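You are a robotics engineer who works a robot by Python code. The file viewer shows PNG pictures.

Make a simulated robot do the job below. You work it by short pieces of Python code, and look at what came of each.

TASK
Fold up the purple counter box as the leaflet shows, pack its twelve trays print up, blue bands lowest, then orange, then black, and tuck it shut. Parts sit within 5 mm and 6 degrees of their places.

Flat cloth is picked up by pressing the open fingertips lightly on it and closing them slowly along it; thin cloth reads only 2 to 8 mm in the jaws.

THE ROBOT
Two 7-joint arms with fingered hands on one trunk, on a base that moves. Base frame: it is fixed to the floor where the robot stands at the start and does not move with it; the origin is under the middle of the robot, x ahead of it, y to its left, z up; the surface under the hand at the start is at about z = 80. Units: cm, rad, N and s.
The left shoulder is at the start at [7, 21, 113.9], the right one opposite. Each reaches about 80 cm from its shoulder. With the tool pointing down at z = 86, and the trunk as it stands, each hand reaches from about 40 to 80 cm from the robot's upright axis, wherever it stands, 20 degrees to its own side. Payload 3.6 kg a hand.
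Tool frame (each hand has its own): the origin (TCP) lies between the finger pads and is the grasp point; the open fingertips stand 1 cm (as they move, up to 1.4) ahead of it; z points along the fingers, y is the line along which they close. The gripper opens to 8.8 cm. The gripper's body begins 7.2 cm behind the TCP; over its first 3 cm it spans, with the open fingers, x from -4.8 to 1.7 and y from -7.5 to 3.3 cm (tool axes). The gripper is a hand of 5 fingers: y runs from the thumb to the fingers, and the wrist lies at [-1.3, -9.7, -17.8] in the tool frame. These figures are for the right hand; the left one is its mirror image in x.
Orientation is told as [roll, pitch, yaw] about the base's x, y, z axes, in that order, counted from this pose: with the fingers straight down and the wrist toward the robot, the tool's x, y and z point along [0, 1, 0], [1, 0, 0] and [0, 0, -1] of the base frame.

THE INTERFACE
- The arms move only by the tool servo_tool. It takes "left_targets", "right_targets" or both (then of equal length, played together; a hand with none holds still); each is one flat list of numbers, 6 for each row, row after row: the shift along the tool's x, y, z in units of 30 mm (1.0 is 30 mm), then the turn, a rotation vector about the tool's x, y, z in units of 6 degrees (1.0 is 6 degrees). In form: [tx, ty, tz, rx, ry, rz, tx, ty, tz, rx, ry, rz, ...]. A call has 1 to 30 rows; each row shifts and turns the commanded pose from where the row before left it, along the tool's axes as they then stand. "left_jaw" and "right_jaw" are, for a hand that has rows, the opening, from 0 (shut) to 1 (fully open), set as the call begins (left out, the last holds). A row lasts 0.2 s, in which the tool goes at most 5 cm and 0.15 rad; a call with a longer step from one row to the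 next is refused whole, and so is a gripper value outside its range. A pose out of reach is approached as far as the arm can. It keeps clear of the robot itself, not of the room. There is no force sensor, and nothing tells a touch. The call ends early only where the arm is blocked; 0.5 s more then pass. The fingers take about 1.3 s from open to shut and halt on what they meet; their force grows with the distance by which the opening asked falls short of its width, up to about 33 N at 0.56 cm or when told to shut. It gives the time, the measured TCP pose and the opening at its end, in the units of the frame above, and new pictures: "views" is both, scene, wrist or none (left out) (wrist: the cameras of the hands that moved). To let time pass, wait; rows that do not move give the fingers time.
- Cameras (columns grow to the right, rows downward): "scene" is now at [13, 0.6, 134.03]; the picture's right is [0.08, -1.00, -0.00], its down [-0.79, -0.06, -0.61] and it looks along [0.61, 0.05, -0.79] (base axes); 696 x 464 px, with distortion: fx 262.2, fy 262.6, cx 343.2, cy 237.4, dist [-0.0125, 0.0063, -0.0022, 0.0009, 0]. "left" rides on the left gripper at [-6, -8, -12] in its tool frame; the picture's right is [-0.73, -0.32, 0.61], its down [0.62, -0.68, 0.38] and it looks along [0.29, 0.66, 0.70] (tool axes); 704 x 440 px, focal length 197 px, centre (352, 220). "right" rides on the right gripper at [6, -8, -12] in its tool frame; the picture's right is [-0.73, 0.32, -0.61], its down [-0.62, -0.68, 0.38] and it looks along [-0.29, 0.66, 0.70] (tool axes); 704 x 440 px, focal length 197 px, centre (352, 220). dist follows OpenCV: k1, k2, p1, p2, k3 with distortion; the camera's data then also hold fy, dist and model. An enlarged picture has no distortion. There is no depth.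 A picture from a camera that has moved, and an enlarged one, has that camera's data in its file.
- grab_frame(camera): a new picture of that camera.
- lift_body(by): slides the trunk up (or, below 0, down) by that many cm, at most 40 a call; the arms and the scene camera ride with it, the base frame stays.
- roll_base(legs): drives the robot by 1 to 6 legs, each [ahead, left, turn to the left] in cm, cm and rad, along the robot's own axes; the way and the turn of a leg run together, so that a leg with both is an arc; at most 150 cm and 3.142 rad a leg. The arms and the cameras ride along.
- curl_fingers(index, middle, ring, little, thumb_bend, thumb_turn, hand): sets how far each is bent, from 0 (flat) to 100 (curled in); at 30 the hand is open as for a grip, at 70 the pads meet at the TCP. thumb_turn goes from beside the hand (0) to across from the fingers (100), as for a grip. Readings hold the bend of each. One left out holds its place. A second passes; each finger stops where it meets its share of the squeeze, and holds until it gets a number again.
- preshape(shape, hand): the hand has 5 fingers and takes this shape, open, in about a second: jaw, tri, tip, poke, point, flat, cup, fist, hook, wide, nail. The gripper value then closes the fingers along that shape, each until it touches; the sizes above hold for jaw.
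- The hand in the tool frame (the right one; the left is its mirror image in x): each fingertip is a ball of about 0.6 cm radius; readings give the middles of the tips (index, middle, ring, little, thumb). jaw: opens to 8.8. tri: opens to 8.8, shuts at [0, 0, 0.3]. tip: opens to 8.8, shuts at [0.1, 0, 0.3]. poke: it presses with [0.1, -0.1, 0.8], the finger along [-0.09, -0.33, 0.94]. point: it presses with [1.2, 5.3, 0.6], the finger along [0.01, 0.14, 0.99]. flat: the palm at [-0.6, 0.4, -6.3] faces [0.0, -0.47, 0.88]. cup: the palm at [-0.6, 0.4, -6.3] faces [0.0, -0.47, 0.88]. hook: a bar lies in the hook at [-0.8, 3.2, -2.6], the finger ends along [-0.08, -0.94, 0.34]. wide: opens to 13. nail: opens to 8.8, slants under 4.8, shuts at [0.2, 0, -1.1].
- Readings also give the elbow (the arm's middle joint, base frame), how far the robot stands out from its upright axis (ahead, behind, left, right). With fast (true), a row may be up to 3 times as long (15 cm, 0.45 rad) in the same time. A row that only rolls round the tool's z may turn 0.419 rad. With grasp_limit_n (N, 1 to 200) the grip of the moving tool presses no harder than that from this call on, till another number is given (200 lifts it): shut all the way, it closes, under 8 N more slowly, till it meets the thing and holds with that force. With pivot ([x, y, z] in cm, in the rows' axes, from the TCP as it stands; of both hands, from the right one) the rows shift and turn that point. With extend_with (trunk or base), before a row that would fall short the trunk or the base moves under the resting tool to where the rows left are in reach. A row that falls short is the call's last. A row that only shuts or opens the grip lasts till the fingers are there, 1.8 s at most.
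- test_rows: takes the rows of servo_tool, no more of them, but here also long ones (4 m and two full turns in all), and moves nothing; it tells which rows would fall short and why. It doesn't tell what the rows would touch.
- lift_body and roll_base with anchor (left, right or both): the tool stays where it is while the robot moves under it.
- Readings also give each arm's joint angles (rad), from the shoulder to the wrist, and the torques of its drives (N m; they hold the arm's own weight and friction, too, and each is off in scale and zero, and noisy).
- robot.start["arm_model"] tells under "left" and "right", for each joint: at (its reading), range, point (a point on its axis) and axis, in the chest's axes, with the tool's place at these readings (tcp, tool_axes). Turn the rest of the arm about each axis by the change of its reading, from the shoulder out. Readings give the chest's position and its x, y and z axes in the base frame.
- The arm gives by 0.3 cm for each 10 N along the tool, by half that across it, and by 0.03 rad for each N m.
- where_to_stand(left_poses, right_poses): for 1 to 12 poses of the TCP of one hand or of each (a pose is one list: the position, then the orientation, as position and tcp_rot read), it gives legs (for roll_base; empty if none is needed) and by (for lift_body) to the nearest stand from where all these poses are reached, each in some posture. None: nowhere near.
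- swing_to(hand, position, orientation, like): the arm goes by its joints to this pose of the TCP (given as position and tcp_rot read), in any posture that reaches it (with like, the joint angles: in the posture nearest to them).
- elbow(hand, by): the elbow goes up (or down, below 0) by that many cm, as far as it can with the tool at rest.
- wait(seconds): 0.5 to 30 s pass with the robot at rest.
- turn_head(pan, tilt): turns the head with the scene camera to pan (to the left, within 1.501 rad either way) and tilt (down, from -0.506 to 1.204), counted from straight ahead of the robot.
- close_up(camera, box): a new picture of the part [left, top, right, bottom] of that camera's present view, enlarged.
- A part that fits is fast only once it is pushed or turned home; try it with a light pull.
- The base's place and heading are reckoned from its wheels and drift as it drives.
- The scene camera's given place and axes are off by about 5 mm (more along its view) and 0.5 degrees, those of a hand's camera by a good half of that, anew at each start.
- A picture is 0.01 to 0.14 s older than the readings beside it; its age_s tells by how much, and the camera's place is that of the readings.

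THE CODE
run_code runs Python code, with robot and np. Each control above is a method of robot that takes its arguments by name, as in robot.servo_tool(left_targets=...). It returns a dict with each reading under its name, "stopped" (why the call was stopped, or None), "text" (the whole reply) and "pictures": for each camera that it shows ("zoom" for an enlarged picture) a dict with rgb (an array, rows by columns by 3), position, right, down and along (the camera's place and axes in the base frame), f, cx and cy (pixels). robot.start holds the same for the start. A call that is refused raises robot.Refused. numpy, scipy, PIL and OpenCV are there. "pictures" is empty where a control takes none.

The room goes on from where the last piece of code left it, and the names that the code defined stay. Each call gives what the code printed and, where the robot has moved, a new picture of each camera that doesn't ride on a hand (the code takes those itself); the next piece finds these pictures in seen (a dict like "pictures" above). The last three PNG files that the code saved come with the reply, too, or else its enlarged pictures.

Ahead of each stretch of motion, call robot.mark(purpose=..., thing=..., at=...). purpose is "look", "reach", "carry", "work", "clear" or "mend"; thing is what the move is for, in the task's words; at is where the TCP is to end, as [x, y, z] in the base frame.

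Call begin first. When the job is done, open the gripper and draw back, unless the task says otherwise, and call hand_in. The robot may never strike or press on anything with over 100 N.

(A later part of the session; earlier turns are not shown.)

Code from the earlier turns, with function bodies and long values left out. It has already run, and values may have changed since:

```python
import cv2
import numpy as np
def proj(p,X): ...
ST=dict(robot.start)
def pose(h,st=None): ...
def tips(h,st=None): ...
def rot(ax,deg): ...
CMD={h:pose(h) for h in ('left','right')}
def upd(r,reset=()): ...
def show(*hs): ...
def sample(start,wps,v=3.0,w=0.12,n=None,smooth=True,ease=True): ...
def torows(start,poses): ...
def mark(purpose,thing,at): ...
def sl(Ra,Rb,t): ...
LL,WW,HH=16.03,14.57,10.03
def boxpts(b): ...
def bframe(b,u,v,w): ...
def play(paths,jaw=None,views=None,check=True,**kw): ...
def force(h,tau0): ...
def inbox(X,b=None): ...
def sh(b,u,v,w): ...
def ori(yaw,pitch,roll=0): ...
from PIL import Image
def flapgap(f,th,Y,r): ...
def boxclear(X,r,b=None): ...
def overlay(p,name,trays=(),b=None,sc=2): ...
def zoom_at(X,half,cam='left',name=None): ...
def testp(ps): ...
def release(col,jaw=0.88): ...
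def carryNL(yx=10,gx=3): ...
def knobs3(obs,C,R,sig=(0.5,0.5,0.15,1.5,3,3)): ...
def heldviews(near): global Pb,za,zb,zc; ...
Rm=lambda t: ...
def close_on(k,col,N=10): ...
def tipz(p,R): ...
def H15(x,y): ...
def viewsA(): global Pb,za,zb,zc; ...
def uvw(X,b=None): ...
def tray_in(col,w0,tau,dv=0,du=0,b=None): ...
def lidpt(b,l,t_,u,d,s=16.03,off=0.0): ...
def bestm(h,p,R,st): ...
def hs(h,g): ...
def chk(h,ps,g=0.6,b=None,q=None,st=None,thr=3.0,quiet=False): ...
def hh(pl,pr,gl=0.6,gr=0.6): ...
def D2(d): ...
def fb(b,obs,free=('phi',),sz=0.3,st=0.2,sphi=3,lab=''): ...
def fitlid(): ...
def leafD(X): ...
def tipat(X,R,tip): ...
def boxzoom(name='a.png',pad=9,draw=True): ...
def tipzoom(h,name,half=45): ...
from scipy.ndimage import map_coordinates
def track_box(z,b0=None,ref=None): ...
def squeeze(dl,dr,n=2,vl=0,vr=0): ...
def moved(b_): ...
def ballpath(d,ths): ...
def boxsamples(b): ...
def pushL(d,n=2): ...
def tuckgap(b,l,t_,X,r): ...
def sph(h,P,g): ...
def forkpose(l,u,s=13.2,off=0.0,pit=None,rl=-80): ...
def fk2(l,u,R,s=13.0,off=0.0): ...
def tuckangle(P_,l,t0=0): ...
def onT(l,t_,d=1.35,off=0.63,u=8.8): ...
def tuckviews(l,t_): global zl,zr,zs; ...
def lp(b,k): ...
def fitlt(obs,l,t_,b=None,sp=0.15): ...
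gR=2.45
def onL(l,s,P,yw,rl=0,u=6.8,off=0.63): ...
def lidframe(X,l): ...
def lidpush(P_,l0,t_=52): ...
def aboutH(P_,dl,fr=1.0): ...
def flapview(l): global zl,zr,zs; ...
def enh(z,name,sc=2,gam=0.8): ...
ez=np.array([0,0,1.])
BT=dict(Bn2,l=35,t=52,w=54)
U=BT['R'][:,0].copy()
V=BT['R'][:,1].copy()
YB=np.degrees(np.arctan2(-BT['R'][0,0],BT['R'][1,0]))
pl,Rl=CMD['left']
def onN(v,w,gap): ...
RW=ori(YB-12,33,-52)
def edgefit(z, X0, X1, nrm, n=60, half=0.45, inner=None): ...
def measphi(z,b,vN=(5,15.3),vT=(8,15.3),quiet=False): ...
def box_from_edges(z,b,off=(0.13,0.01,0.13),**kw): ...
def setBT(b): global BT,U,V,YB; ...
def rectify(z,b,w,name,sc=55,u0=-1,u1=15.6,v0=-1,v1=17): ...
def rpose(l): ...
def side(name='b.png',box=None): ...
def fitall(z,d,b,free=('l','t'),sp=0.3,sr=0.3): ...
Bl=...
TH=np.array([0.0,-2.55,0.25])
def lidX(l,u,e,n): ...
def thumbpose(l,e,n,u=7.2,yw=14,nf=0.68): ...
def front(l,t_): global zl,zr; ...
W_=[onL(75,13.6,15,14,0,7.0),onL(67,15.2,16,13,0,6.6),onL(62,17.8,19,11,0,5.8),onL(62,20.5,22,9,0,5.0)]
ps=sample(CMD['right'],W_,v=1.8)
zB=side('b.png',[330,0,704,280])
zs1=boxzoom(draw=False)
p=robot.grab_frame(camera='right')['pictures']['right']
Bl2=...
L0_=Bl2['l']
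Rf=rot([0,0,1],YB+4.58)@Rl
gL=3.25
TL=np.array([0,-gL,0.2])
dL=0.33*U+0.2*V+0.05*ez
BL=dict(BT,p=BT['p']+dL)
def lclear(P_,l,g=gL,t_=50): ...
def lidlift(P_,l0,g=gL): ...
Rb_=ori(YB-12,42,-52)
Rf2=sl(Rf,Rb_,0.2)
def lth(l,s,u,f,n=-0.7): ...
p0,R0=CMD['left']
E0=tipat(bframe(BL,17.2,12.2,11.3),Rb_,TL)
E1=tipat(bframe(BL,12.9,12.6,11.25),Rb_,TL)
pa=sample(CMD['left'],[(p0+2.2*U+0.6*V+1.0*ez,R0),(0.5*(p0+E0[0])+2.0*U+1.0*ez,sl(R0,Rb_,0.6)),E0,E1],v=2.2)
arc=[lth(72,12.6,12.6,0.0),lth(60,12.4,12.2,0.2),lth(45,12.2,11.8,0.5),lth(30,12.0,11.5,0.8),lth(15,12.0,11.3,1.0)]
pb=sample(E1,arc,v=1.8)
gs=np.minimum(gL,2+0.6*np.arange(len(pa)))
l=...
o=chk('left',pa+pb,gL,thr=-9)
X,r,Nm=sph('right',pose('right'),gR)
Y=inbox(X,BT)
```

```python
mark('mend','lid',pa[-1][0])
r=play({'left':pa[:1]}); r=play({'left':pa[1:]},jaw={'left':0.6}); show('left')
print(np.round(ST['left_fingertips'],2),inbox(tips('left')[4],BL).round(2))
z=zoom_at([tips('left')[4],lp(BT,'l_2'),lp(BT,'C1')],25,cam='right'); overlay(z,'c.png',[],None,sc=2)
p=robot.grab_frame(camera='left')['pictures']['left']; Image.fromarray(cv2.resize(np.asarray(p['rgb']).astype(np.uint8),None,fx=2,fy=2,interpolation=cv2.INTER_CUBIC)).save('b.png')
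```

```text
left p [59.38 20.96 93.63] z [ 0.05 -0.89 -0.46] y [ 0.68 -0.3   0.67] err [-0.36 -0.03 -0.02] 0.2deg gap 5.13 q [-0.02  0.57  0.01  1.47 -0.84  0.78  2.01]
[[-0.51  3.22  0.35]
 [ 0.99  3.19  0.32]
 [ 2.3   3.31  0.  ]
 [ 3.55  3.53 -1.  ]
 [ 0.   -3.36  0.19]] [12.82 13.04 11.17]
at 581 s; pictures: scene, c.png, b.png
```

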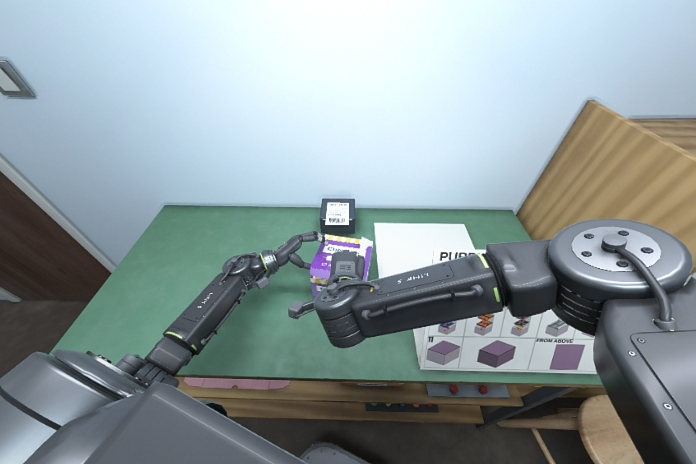

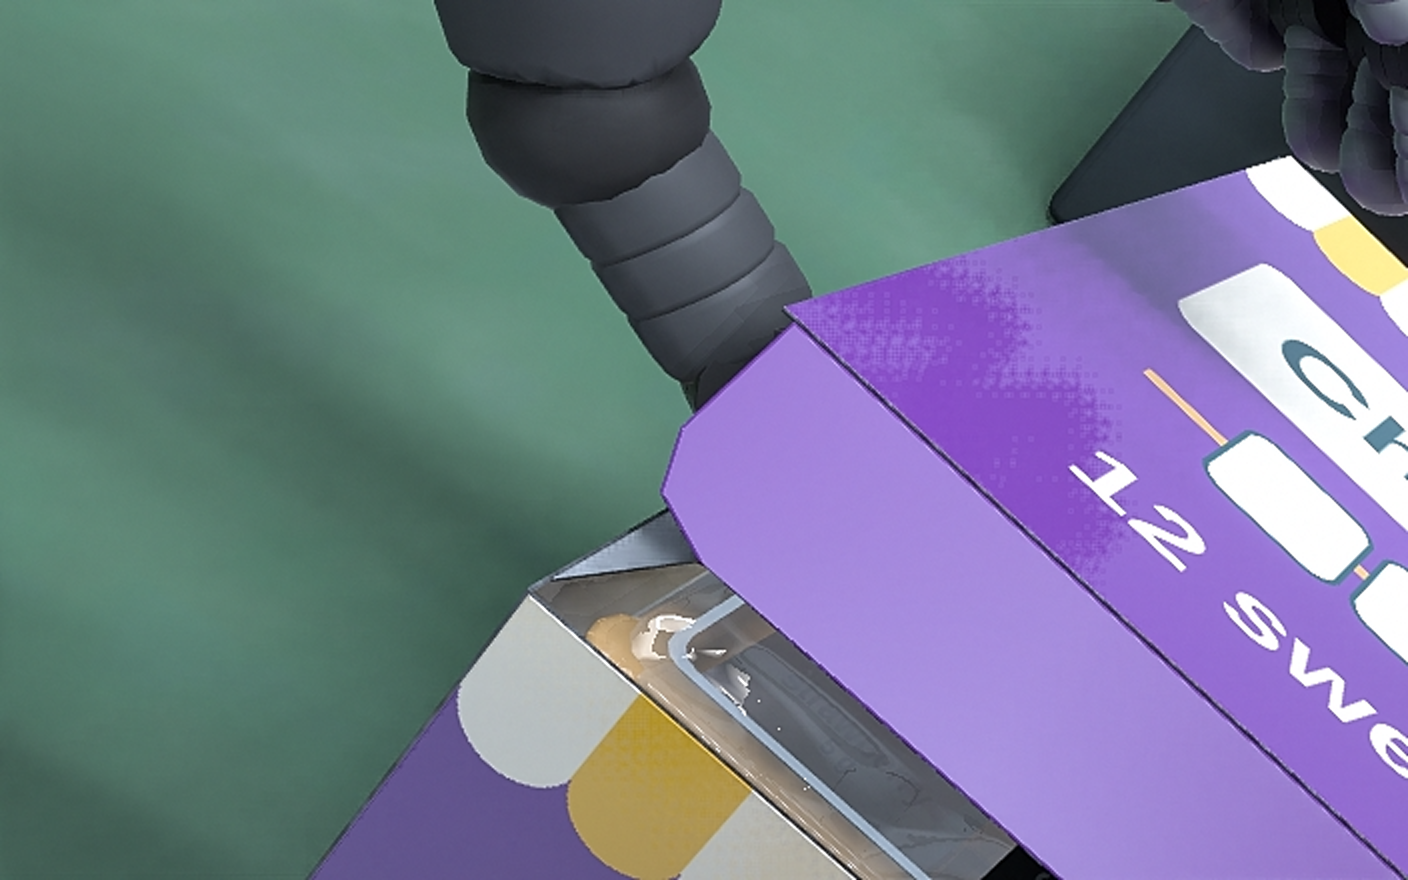

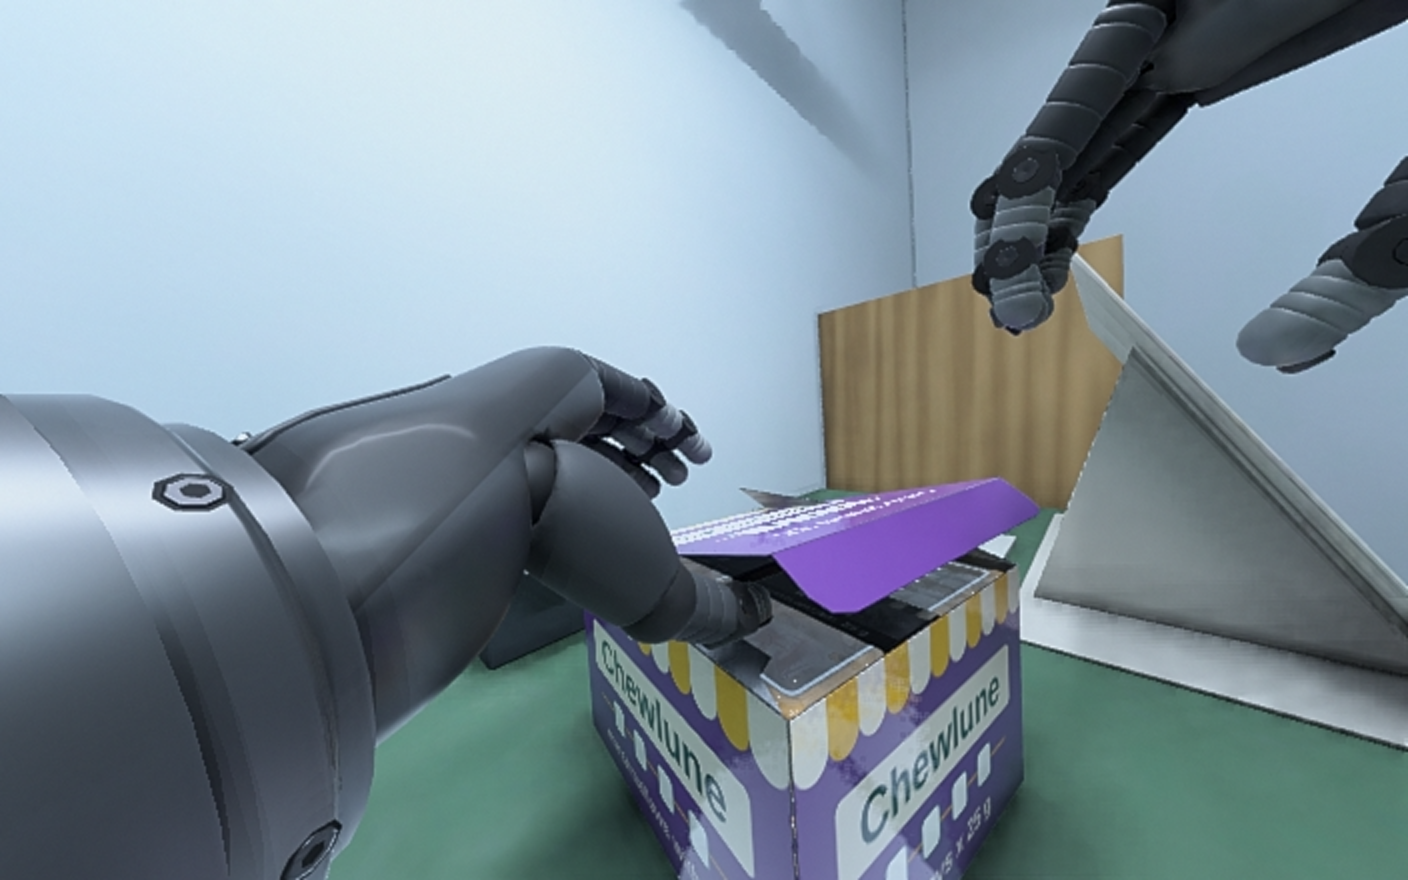

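```python
mark('mend','lid',pb[-1][0])
r=play({'left':pb}); show('left')
BT['l']=15; P=boxpts(BT)
zl=zoom_at([P[k] for k in ('A1','w_3','w_2','B1')],14,cam='left'); overlay(zl,'b.png',[],dict(BL,l=15),sc=2)
zr=zoom_at([P[k] for k in ('C1','D1','B1','A1','l_1','l_2')],10,cam='right'); overlay(zr,'c.png',[],BT,sc=2)
zs1=boxzoom(draw=False); overlay(zs1,'a.png',[],None,sc=2)
```

```text
left p [ 68.64  19.02 103.18] z [ 0.22 -0.94 -0.24] y [0.89 0.09 0.44] err [-0.05  0.14  0.12] 0.1deg gap 5.13 q [ 0.18  0.69 -0.18  1.56 -0.76  0.24  2.52]
at 583 s; pictures: scene, b.png, c.png, a.png
```

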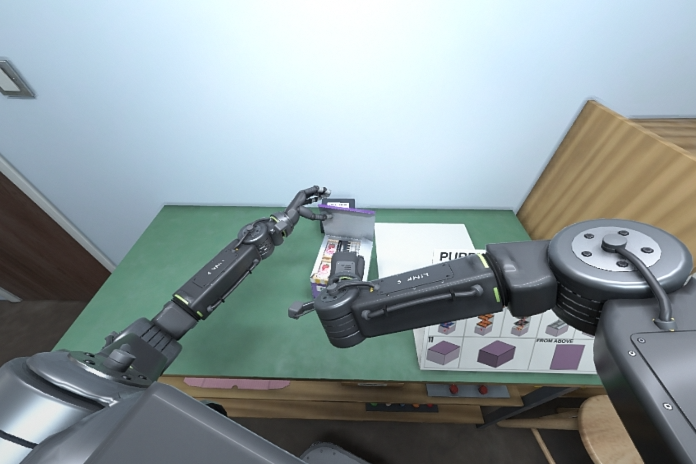

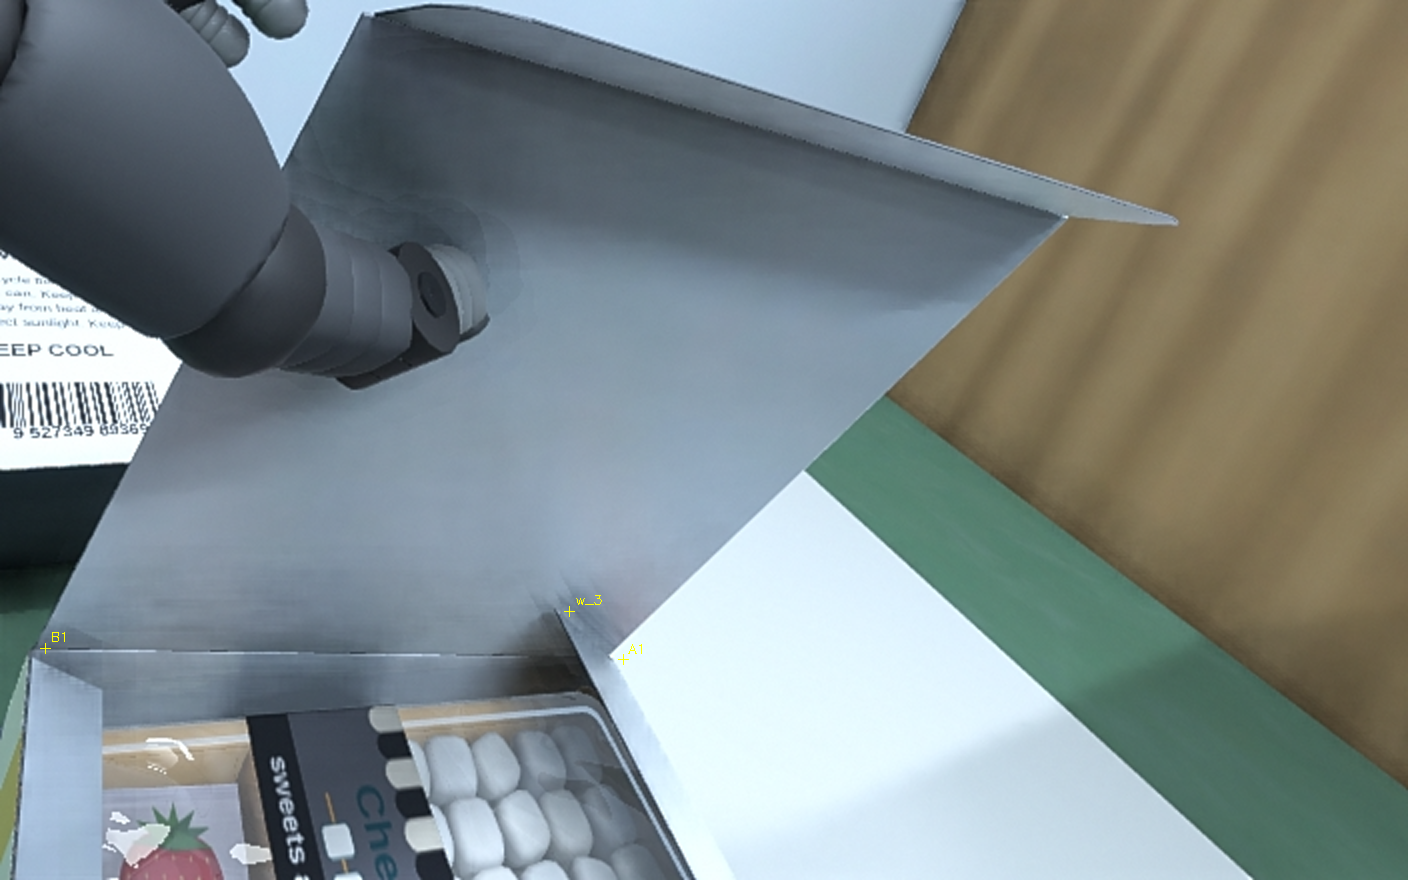

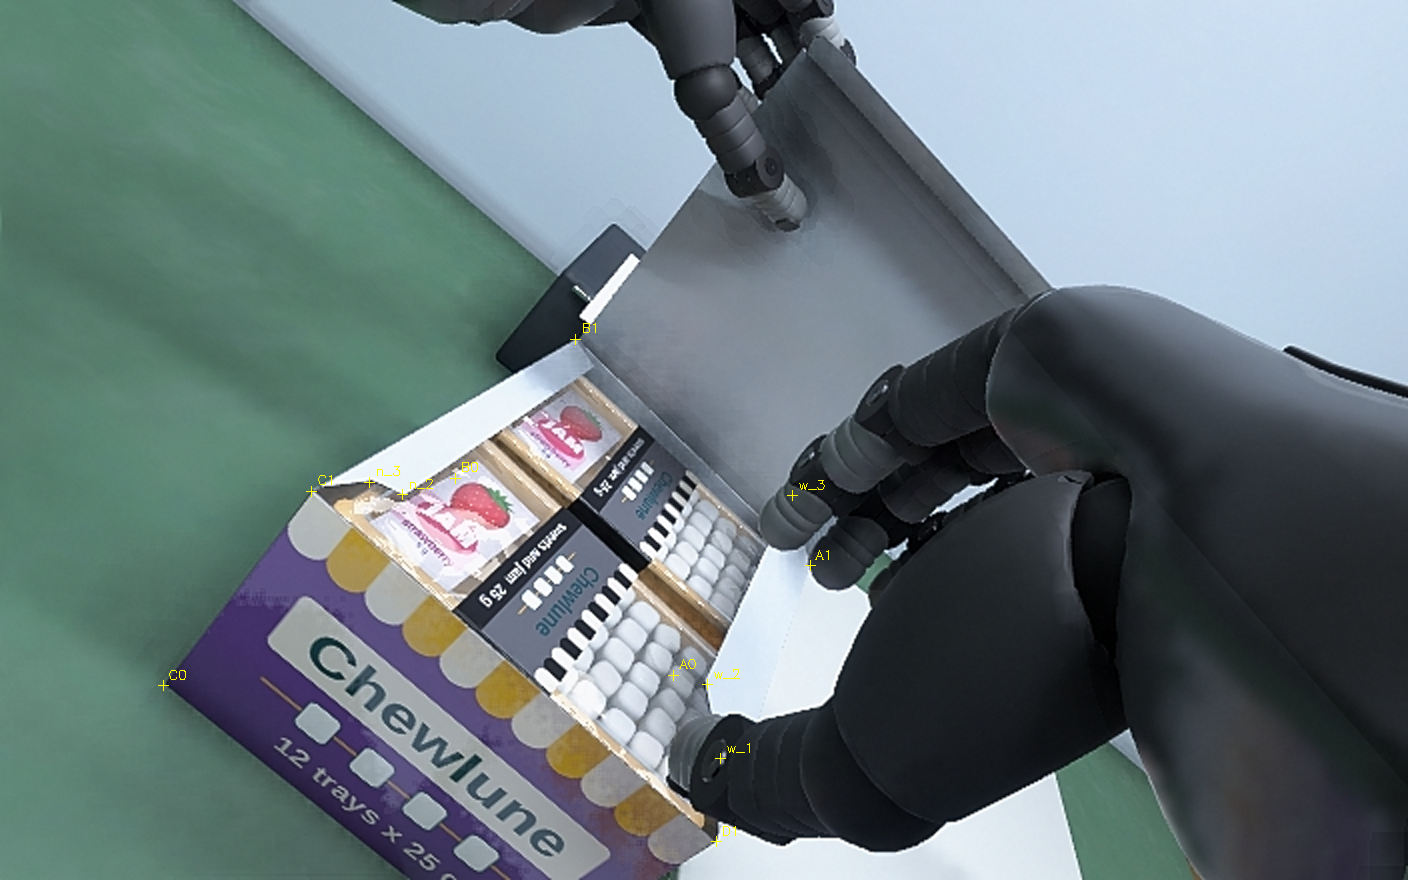

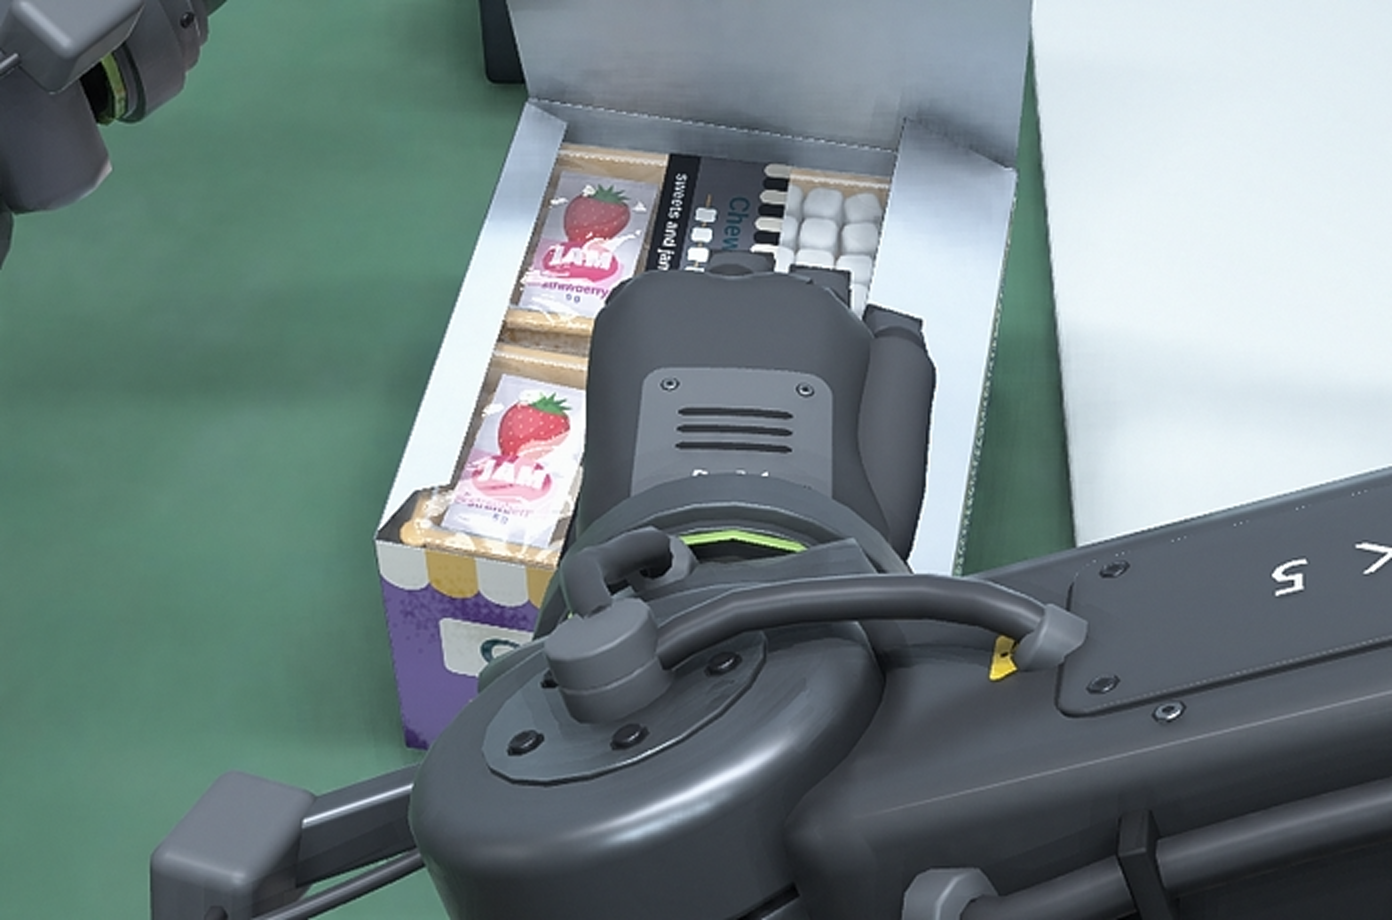

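```python
RT=ori(YB+8,21,0)
def onW(th,d=3.0,v=11.0,off=0.63,R=None):
    a=np.radians(th); return tipat(sh(BT,d*np.sin(a)-off*np.cos(a),v,HH+d*np.cos(a)+off*np.sin(a)),RT if R is None else R,TH)
p2,R2=CMD['right']
W_=[(0.5*(p2+onW(50,off=2.0)[0])+1.0*ez,sl(R2,RT,0.5)),onW(50,off=1.8),onW(56),onW(70),onW(83)]
ps=sample(CMD['right'],W_,v=1.9)
def flapby(P_,th0=54):
    X,r,Nm=sph('right',P_,gR); Y=inbox(X,BT)
    for th in np.arange(th0,100,0.25):
        g1,i,n1=flapgap('w',th,Y,r)
        if g1>-0.01 and n1<0.3: return th,Nm[i]
print([flapby(p_) for p_ in ps])
o=chk('right',ps+[onW(95),onW(90,0.4)],gR,b=dict(BT,w=96),thr=4); print(np.array([x['q'] for x in o]).round(2)[::2]); print(hh([CMD['left']]*len(ps),ps,gL,gR))
print(robot.test_rows(right_targets=torows(CMD['right'],ps+[onW(95),onW(90,0.4)]))['text'][:200])
```

```text
[(np.float64(54.0), 'mid'), (np.float64(54.0), 'mid'), (np.float64(54.0), 'th'), (np.float64(54.0), 'th'), (np.float64(54.0), 'th'), (np.float64(54.0), 'th'), (np.float64(54.0), 'th'), (np.float64(54.0), 'th'), (np.float64(66.0), 'th'), (np.float64(81.25), 'th')]
right 12 {'T': (0.2, 'th', 11), 'Fw': (3.69, 'th+', 10), 'w': (0.13, 'th', 11), 'l': (2.73, 'ring+', 7)} arm: m 0.04 clr 6.0 err 0.0 [ 1.42 -0.08 -2.1   1.36  0.3  -0.97  1.88] [ 29. -12. 120.]
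[[ 1.56 -0.1  -2.    1.81  0.39 -1.38  1.94]
 [ 1.56 -0.07 -2.02  1.72  0.39 -1.26  1.91]
 [ 1.54 -0.06 -2.04  1.6   0.38 -1.15  1.88]
 [ 1.5  -0.07 -2.06  1.47  0.37 -1.04  1.85]
 [ 1.43 -0.13 -2.08  1.33  0.34 -0.99  1.85]
 [ 1.39 -0.16 -2.09  1.27  0.32 -0.97  1.86]]
(7.5, 'th', 'idxP+', 9)
every row is in reach
right fingertips at the last pose, as now bent (base frame): [[61.3, 9.1, 92.4], [61.2, 7.7, 92.4], [61.1, 6.3, 92.7], [60.7, 5.0, 93.7], [56.6, 8.9, 90.7]]
at 583 s; pictures: scene
```

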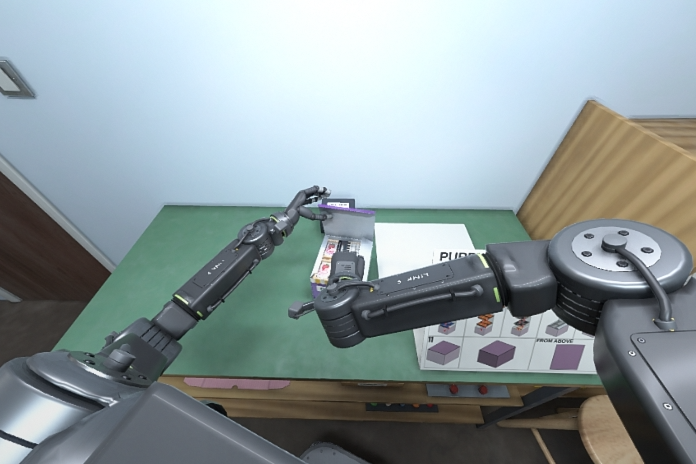

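```python
Bl3=fitall(zl,{'B1':(29,652),'A1':(611,656),'w_3':(555,609),'l_2':(364,13),'l_1':(1067,216),'n_1':(101,688)},dict(BL,l=15,w=54,n=90),free=('l',),sp=0.4,sr=0.5)
def wview(name='b.png',half=7):
    P=boxpts(dict(Bl3,w=90)); z=zoom_at([P['A1'],P['w_3'],sh(Bl3,3.95,5,HH),sh(Bl3,0,4,HH)],half,cam='left')
    overlay(z,name,[],None,sc=2); im=np.array(Image.open(name))
    for th,c in ((80,(255,0,0)),(85,(255,128,0)),(90,(255,255,0)),(95,(0,255,0))):
        u,v=(proj(z,boxpts(dict(Bl3,w=th))['w_3'])[0]+.5)*2-.5; cv2.drawMarker(im,(int(round(u)),int(round(v))),c,cv2.MARKER_CROSS,9,1); print(th,(round(u),round(v)),end=' ')
    print('A1',((proj(z,P['A1'])[0]+.5)*2-.5).round(0)); Image.fromarray(im).save(name); return z
mark('mend','dust flaps',ps[-1][0])
r=play({'right':ps}); show('right'); print(inbox(tips('right')[4],BT).round(2),flapby(pose('right')))
tauR=np.array(ST['right_joint torques'])
zw=wview()
P=boxpts(BT); zr=zoom_at([P[k] for k in ('D1','A1')]+[sh(BT,5,16,HH),sh(BT,5,0,HH)],10,cam='right'); overlay(zr,'c.png',[],dict(BT,w=90),sc=2)
```

```text
shift uvw [0.03 0.01 0.05] rot [ 0.58 -0.05  0.96] {'l': '16.5+-0.4'} {'B1': [1.0, -2.0], 'A1': [-1.0, 0.0], 'w_3': [4.0, -1.0], 'l_2': [-1.0, -0.0], 'l_1': [-0.0, 1.0], 'n_1': [-1.0, 4.0]}
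right p [59.44 11.09 92.27] z [ 0.36 -0.02 -0.93] y [ 0.93 -0.06  0.36] err [ 0.   -0.08  0.02] 0.1deg gap 3.52 q [ 1.23 -0.07 -1.83  1.31  0.19 -1.04  1.62]
[ 2.85 10.92 11.05] (np.float64(80.5), 'th')
80 (378, 146) 85 (354, 188) 90 (333, 230) 95 (317, 272) A1 [730. 111.]
at 586 s; pictures: scene, b.png, c.png
```

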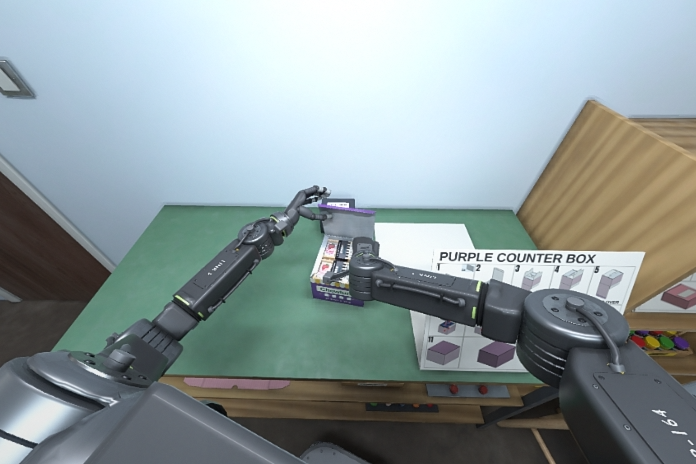

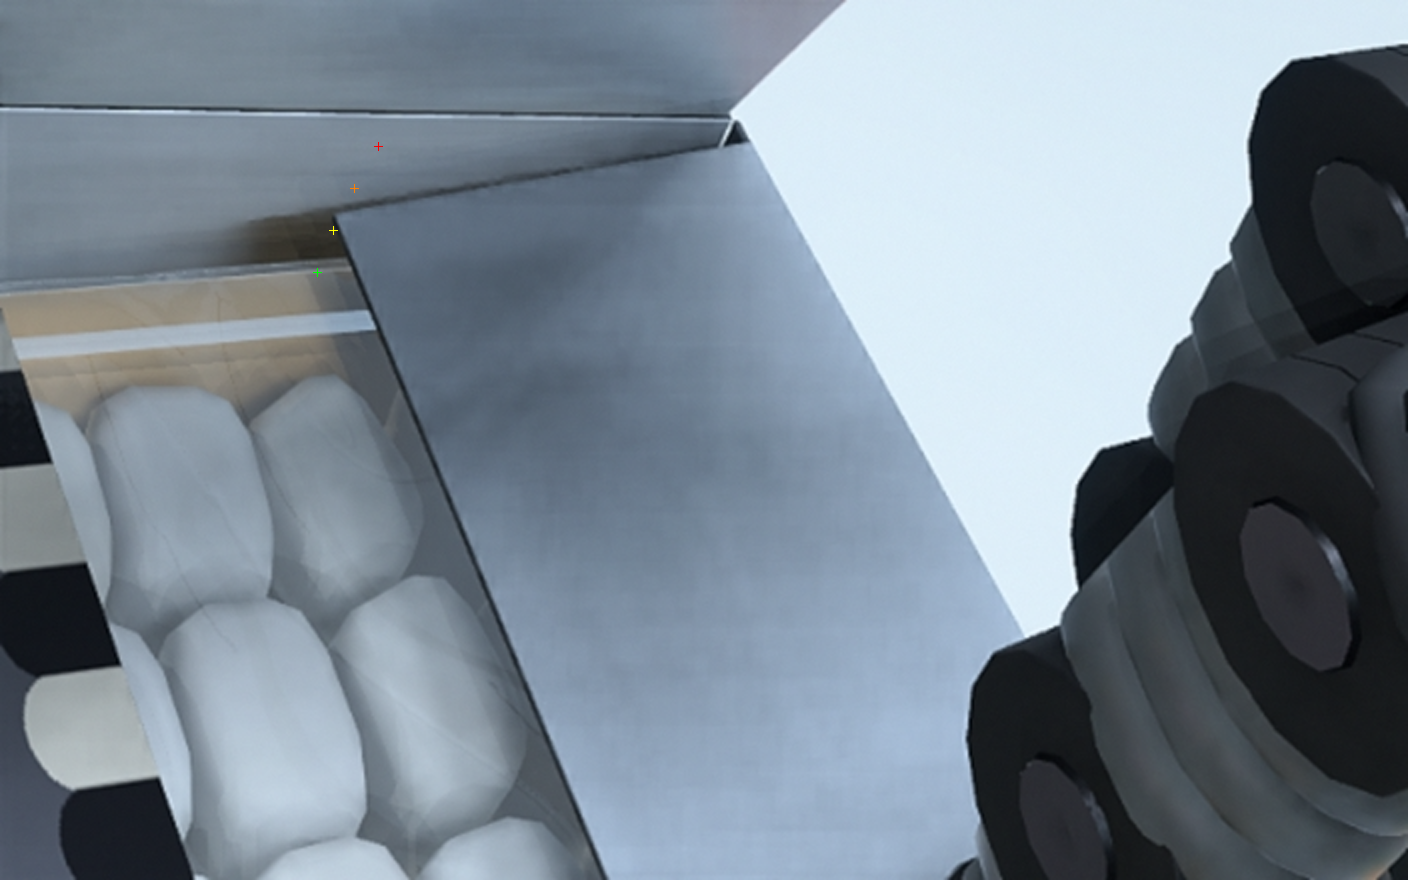

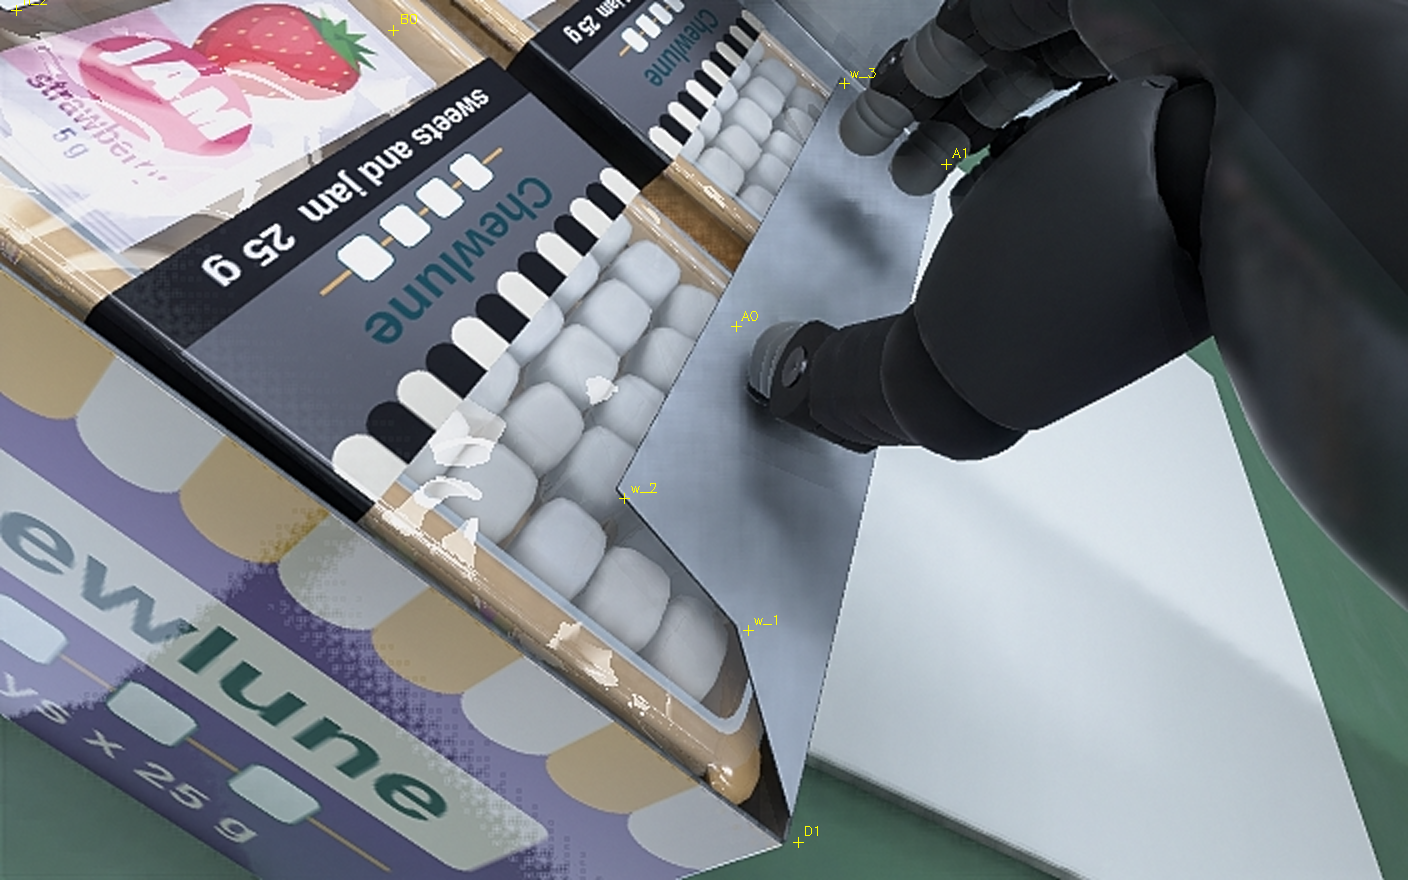

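```python
def wang(z,ref=None):
    # the flap's free edge (dark line) in the left camera: angle at which the model edge lies on it
    im=cv2.GaussianBlur(np.asarray(z['rgb']).astype(np.float32).mean(2),(0,0),0.8); ths=np.arange(78,99,0.1); sc=[]
    for th in ths:
        a=np.radians(th); X=np.array([sh(Bl3,3.95*np.sin(a),v,HH+3.95*np.cos(a)) for v in np.linspace(2.0,4.8,40)]); uv=proj(z,X)
        s=lambda o:map_coordinates(im,(uv+[o,0])[:,::-1].T,order=1,mode='nearest').mean()
        sc.append(s(0)-0.5*(s(4)+s(-4)))
    return round(float(ths[np.argmin(sc)]),1)
print(wang(zw))
def wstep(dz,hold=4):
    p,R=CMD['right']; P_=(p+dz*ez,R); play({'right':[P_]*(1+hold)},check=False); z=wview(); print('thumb',inbox(tips('right')[4],BT).round(2),'edge',wang(z),'F',force('right',tauR).round(1),round(ST['time'],1)); return z
mark('mend','dust flaps',CMD['right'][0]-0.3*ez)
zw=wstep(-0.1)
```

```text
89.7
80 (380, 147) 85 (356, 189) 90 (336, 231) 95 (319, 273) A1 [732. 112.]
thumb [ 2.99 11.07 10.84] edge 91.3 F [ 0.7  0.3 -0.2] 586.7
at 587 s; pictures: scene, b.png
```

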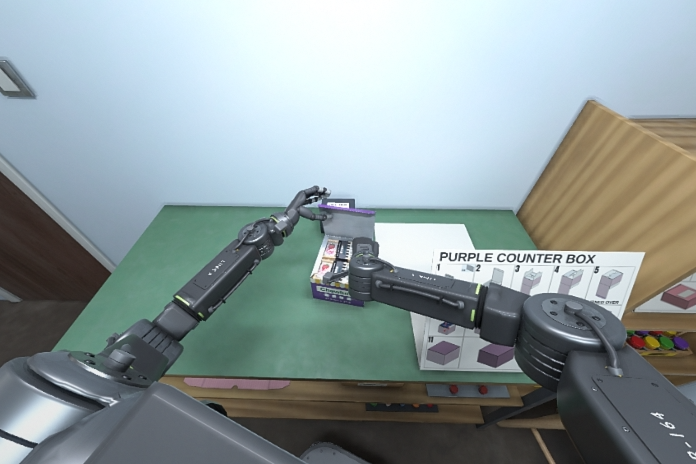

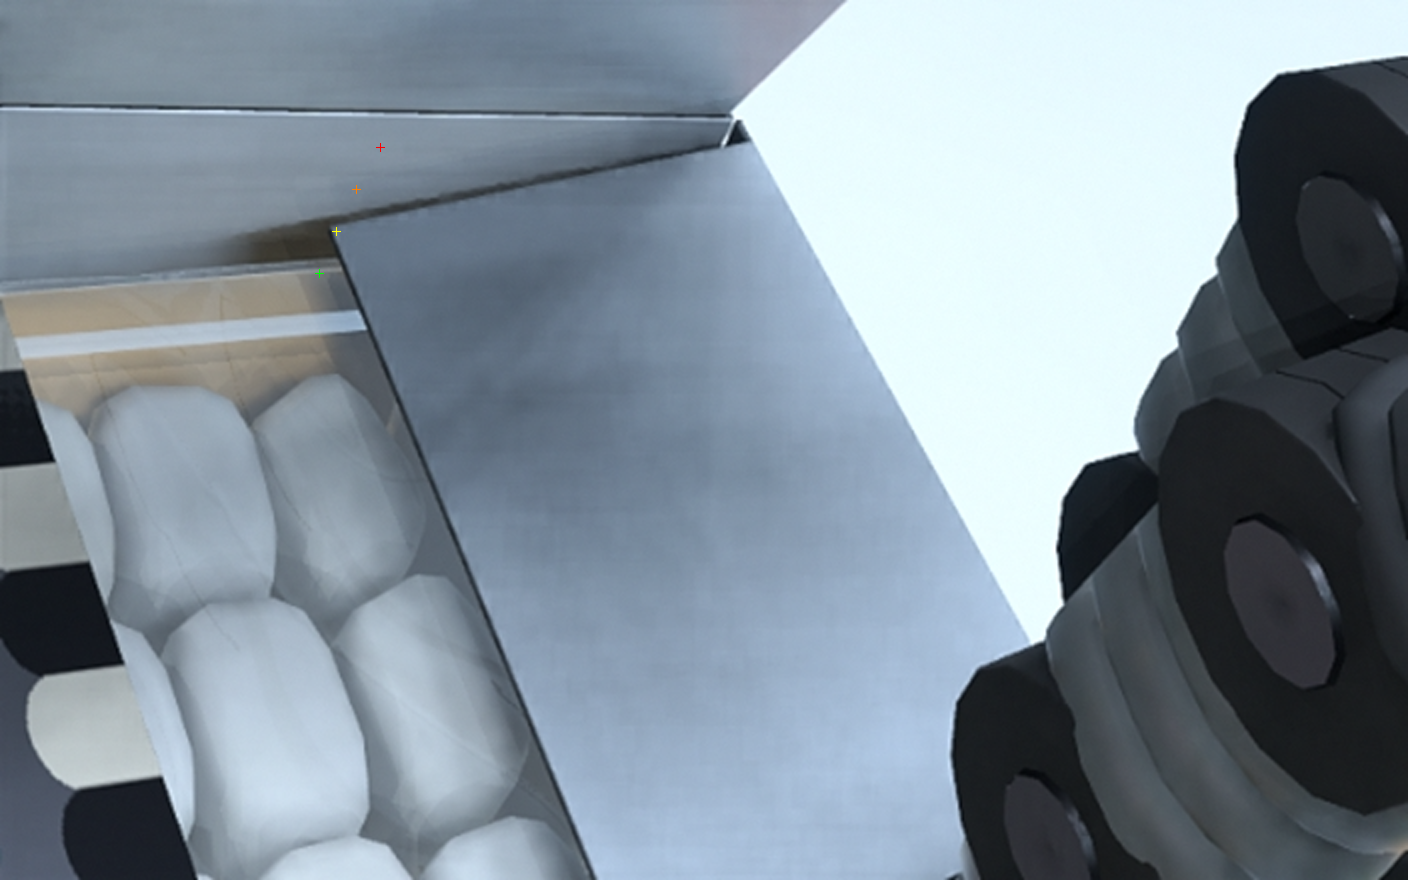

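```python
upd(robot.wait(seconds=1.5))
zw=wstep(-0.07,hold=8)
zw=wstep(+0.5,hold=2)
```

```text
80 (373, 148) 85 (349, 189) 90 (329, 232) 95 (312, 273) A1 [725. 112.]
thumb [ 3.02 11.12 10.79] edge 91.3 F [-0.1  0.4 -0.9] 590.3
80 (373, 147) 85 (349, 189) 90 (329, 231) 95 (312, 273) A1 [725. 112.]
thumb [ 3.07 11.15 11.12] edge 83.5 F [-1.5 -0.1  1.2] 591.0
at 591 s; pictures: scene, b.png
```

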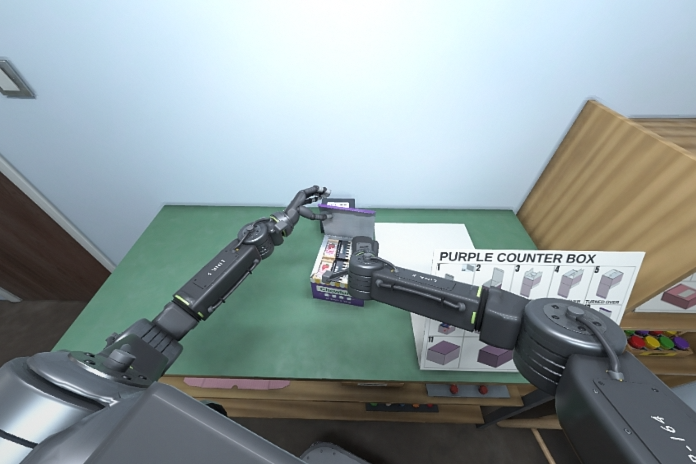

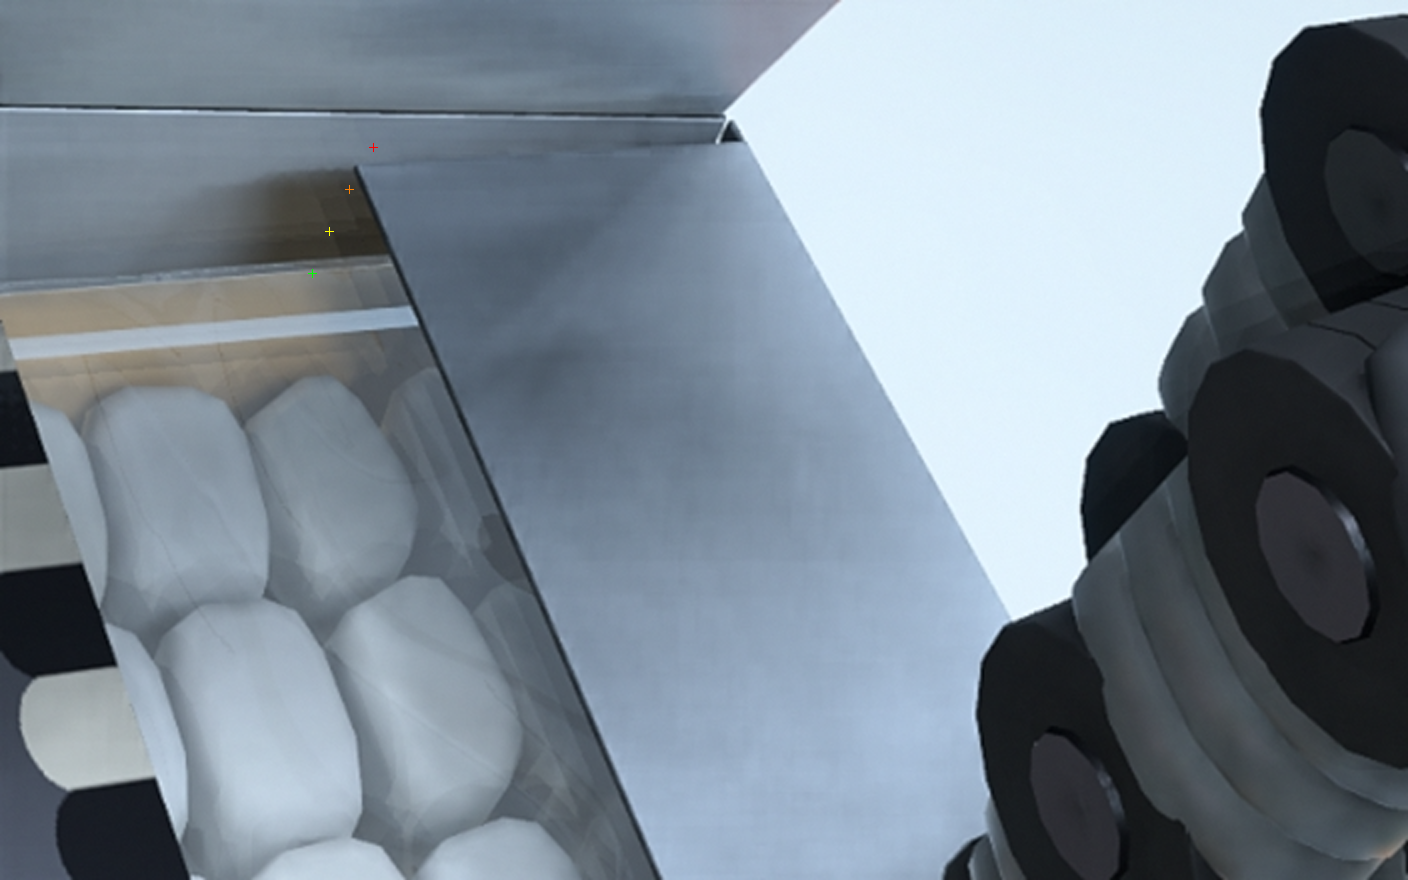

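```python
mark('mend','dust flaps',CMD['right'][0]-0.8*ez)
zw=wstep(-0.45,hold=2); tauR=np.array(ST['right_joint torques'])
zw=wstep(-0.3,hold=3); show('right'); print(ST['right_bend'])
```

```text
80 (374, 148) 85 (350, 190) 90 (329, 232) 95 (312, 274) A1 [726. 113.]
thumb [ 2.99 10.88 10.89] edge 90.3 F [-1.1  0.7  0.7] 591.8
80 (377, 144) 85 (353, 186) 90 (333, 228) 95 (316, 270) A1 [729. 109.]
thumb [ 2.9  11.03 10.88] edge 91.3 F [ 1.2  0.1 -3.7] 592.7
right p [59.3  11.19 92.03] z [ 0.35 -0.02 -0.93] y [ 0.93 -0.06  0.36] err [-0.14  0.02  0.2 ] 0.3deg gap 3.53 q [ 1.12 -0.05 -1.7   1.31  0.11 -1.06  1.49]
[53.0, 53.0, 53.0, 54.0, 54.0, 100.0]
at 593 s; pictures: scene, b.png
```

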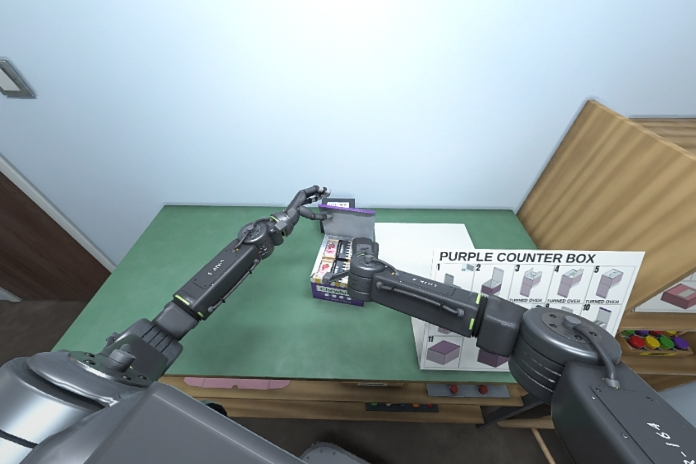

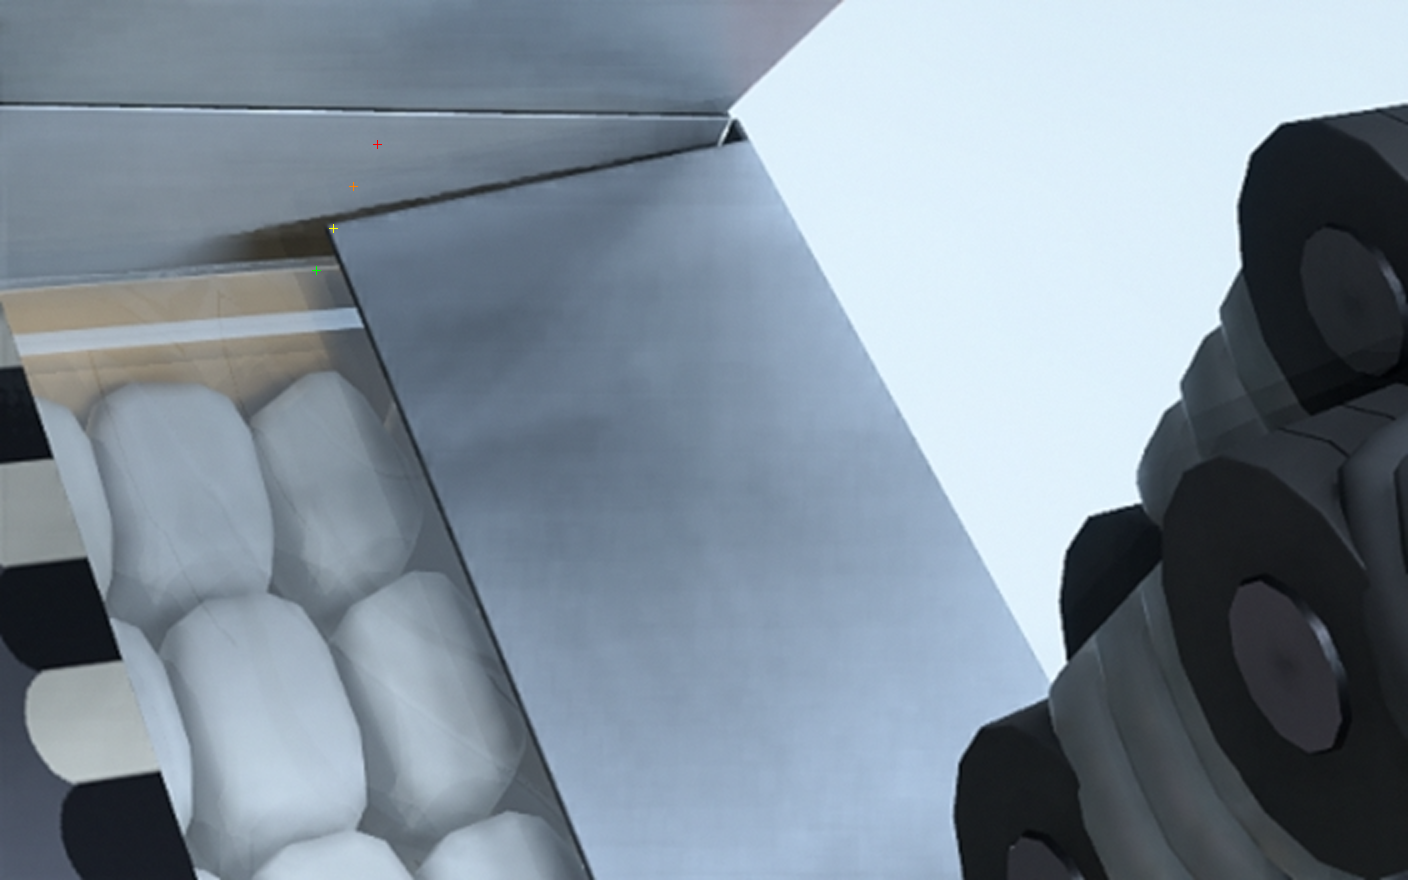

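```python
p,R=CMD['right']; print(inbox(p+R@TH,BT))
du=0.55-inbox(tips('right')[4],BT)[0]
W_=[(p+0.4*ez,R),(p+0.4*ez+0.5*du*U,R),(p+0.38*ez+du*U,R)]
ps=[W_[0]]+sample(W_[0],W_[1:],n=4)
mark('mend','dust flaps',ps[-1][0]-0.5*ez)
play({'right':ps},check=False); zw=wview(); print(inbox(tips('right')[4],BT).round(2),wang(zw)); tauR=np.array(ST['right_joint torques'])
zw=wstep(-0.5,hold=4); show('right')
P=boxpts(BT); zr=zoom_at([P[k] for k in ('D1','A1')]+[sh(BT,5,16,HH),sh(BT,5,0,HH)],10,cam='right'); overlay(zr,'c.png',[],dict(BT,w=90),sc=2)
```

```text
[ 2.91 11.   10.6 ]
80 (373, 148) 85 (349, 189) 90 (329, 232) 95 (312, 273) A1 [725. 112.]
[ 0.54 10.95 11.03] 79.0
80 (377, 145) 85 (353, 187) 90 (333, 229) 95 (316, 271) A1 [729. 110.]
thumb [ 0.63 10.95 10.77] edge 91.3 F [ 0.7  0.3 -6.2] 595.7
right p [58.9   8.83 91.91] z [ 0.36 -0.02 -0.93] y [ 0.93 -0.07  0.36] err [-0.05 -0.04  0.2 ] 0.2deg gap 3.53 q [ 1.07  0.03 -1.62  1.36  0.07 -1.05  1.43]
at 596 s; pictures: scene, b.png, c.png
```

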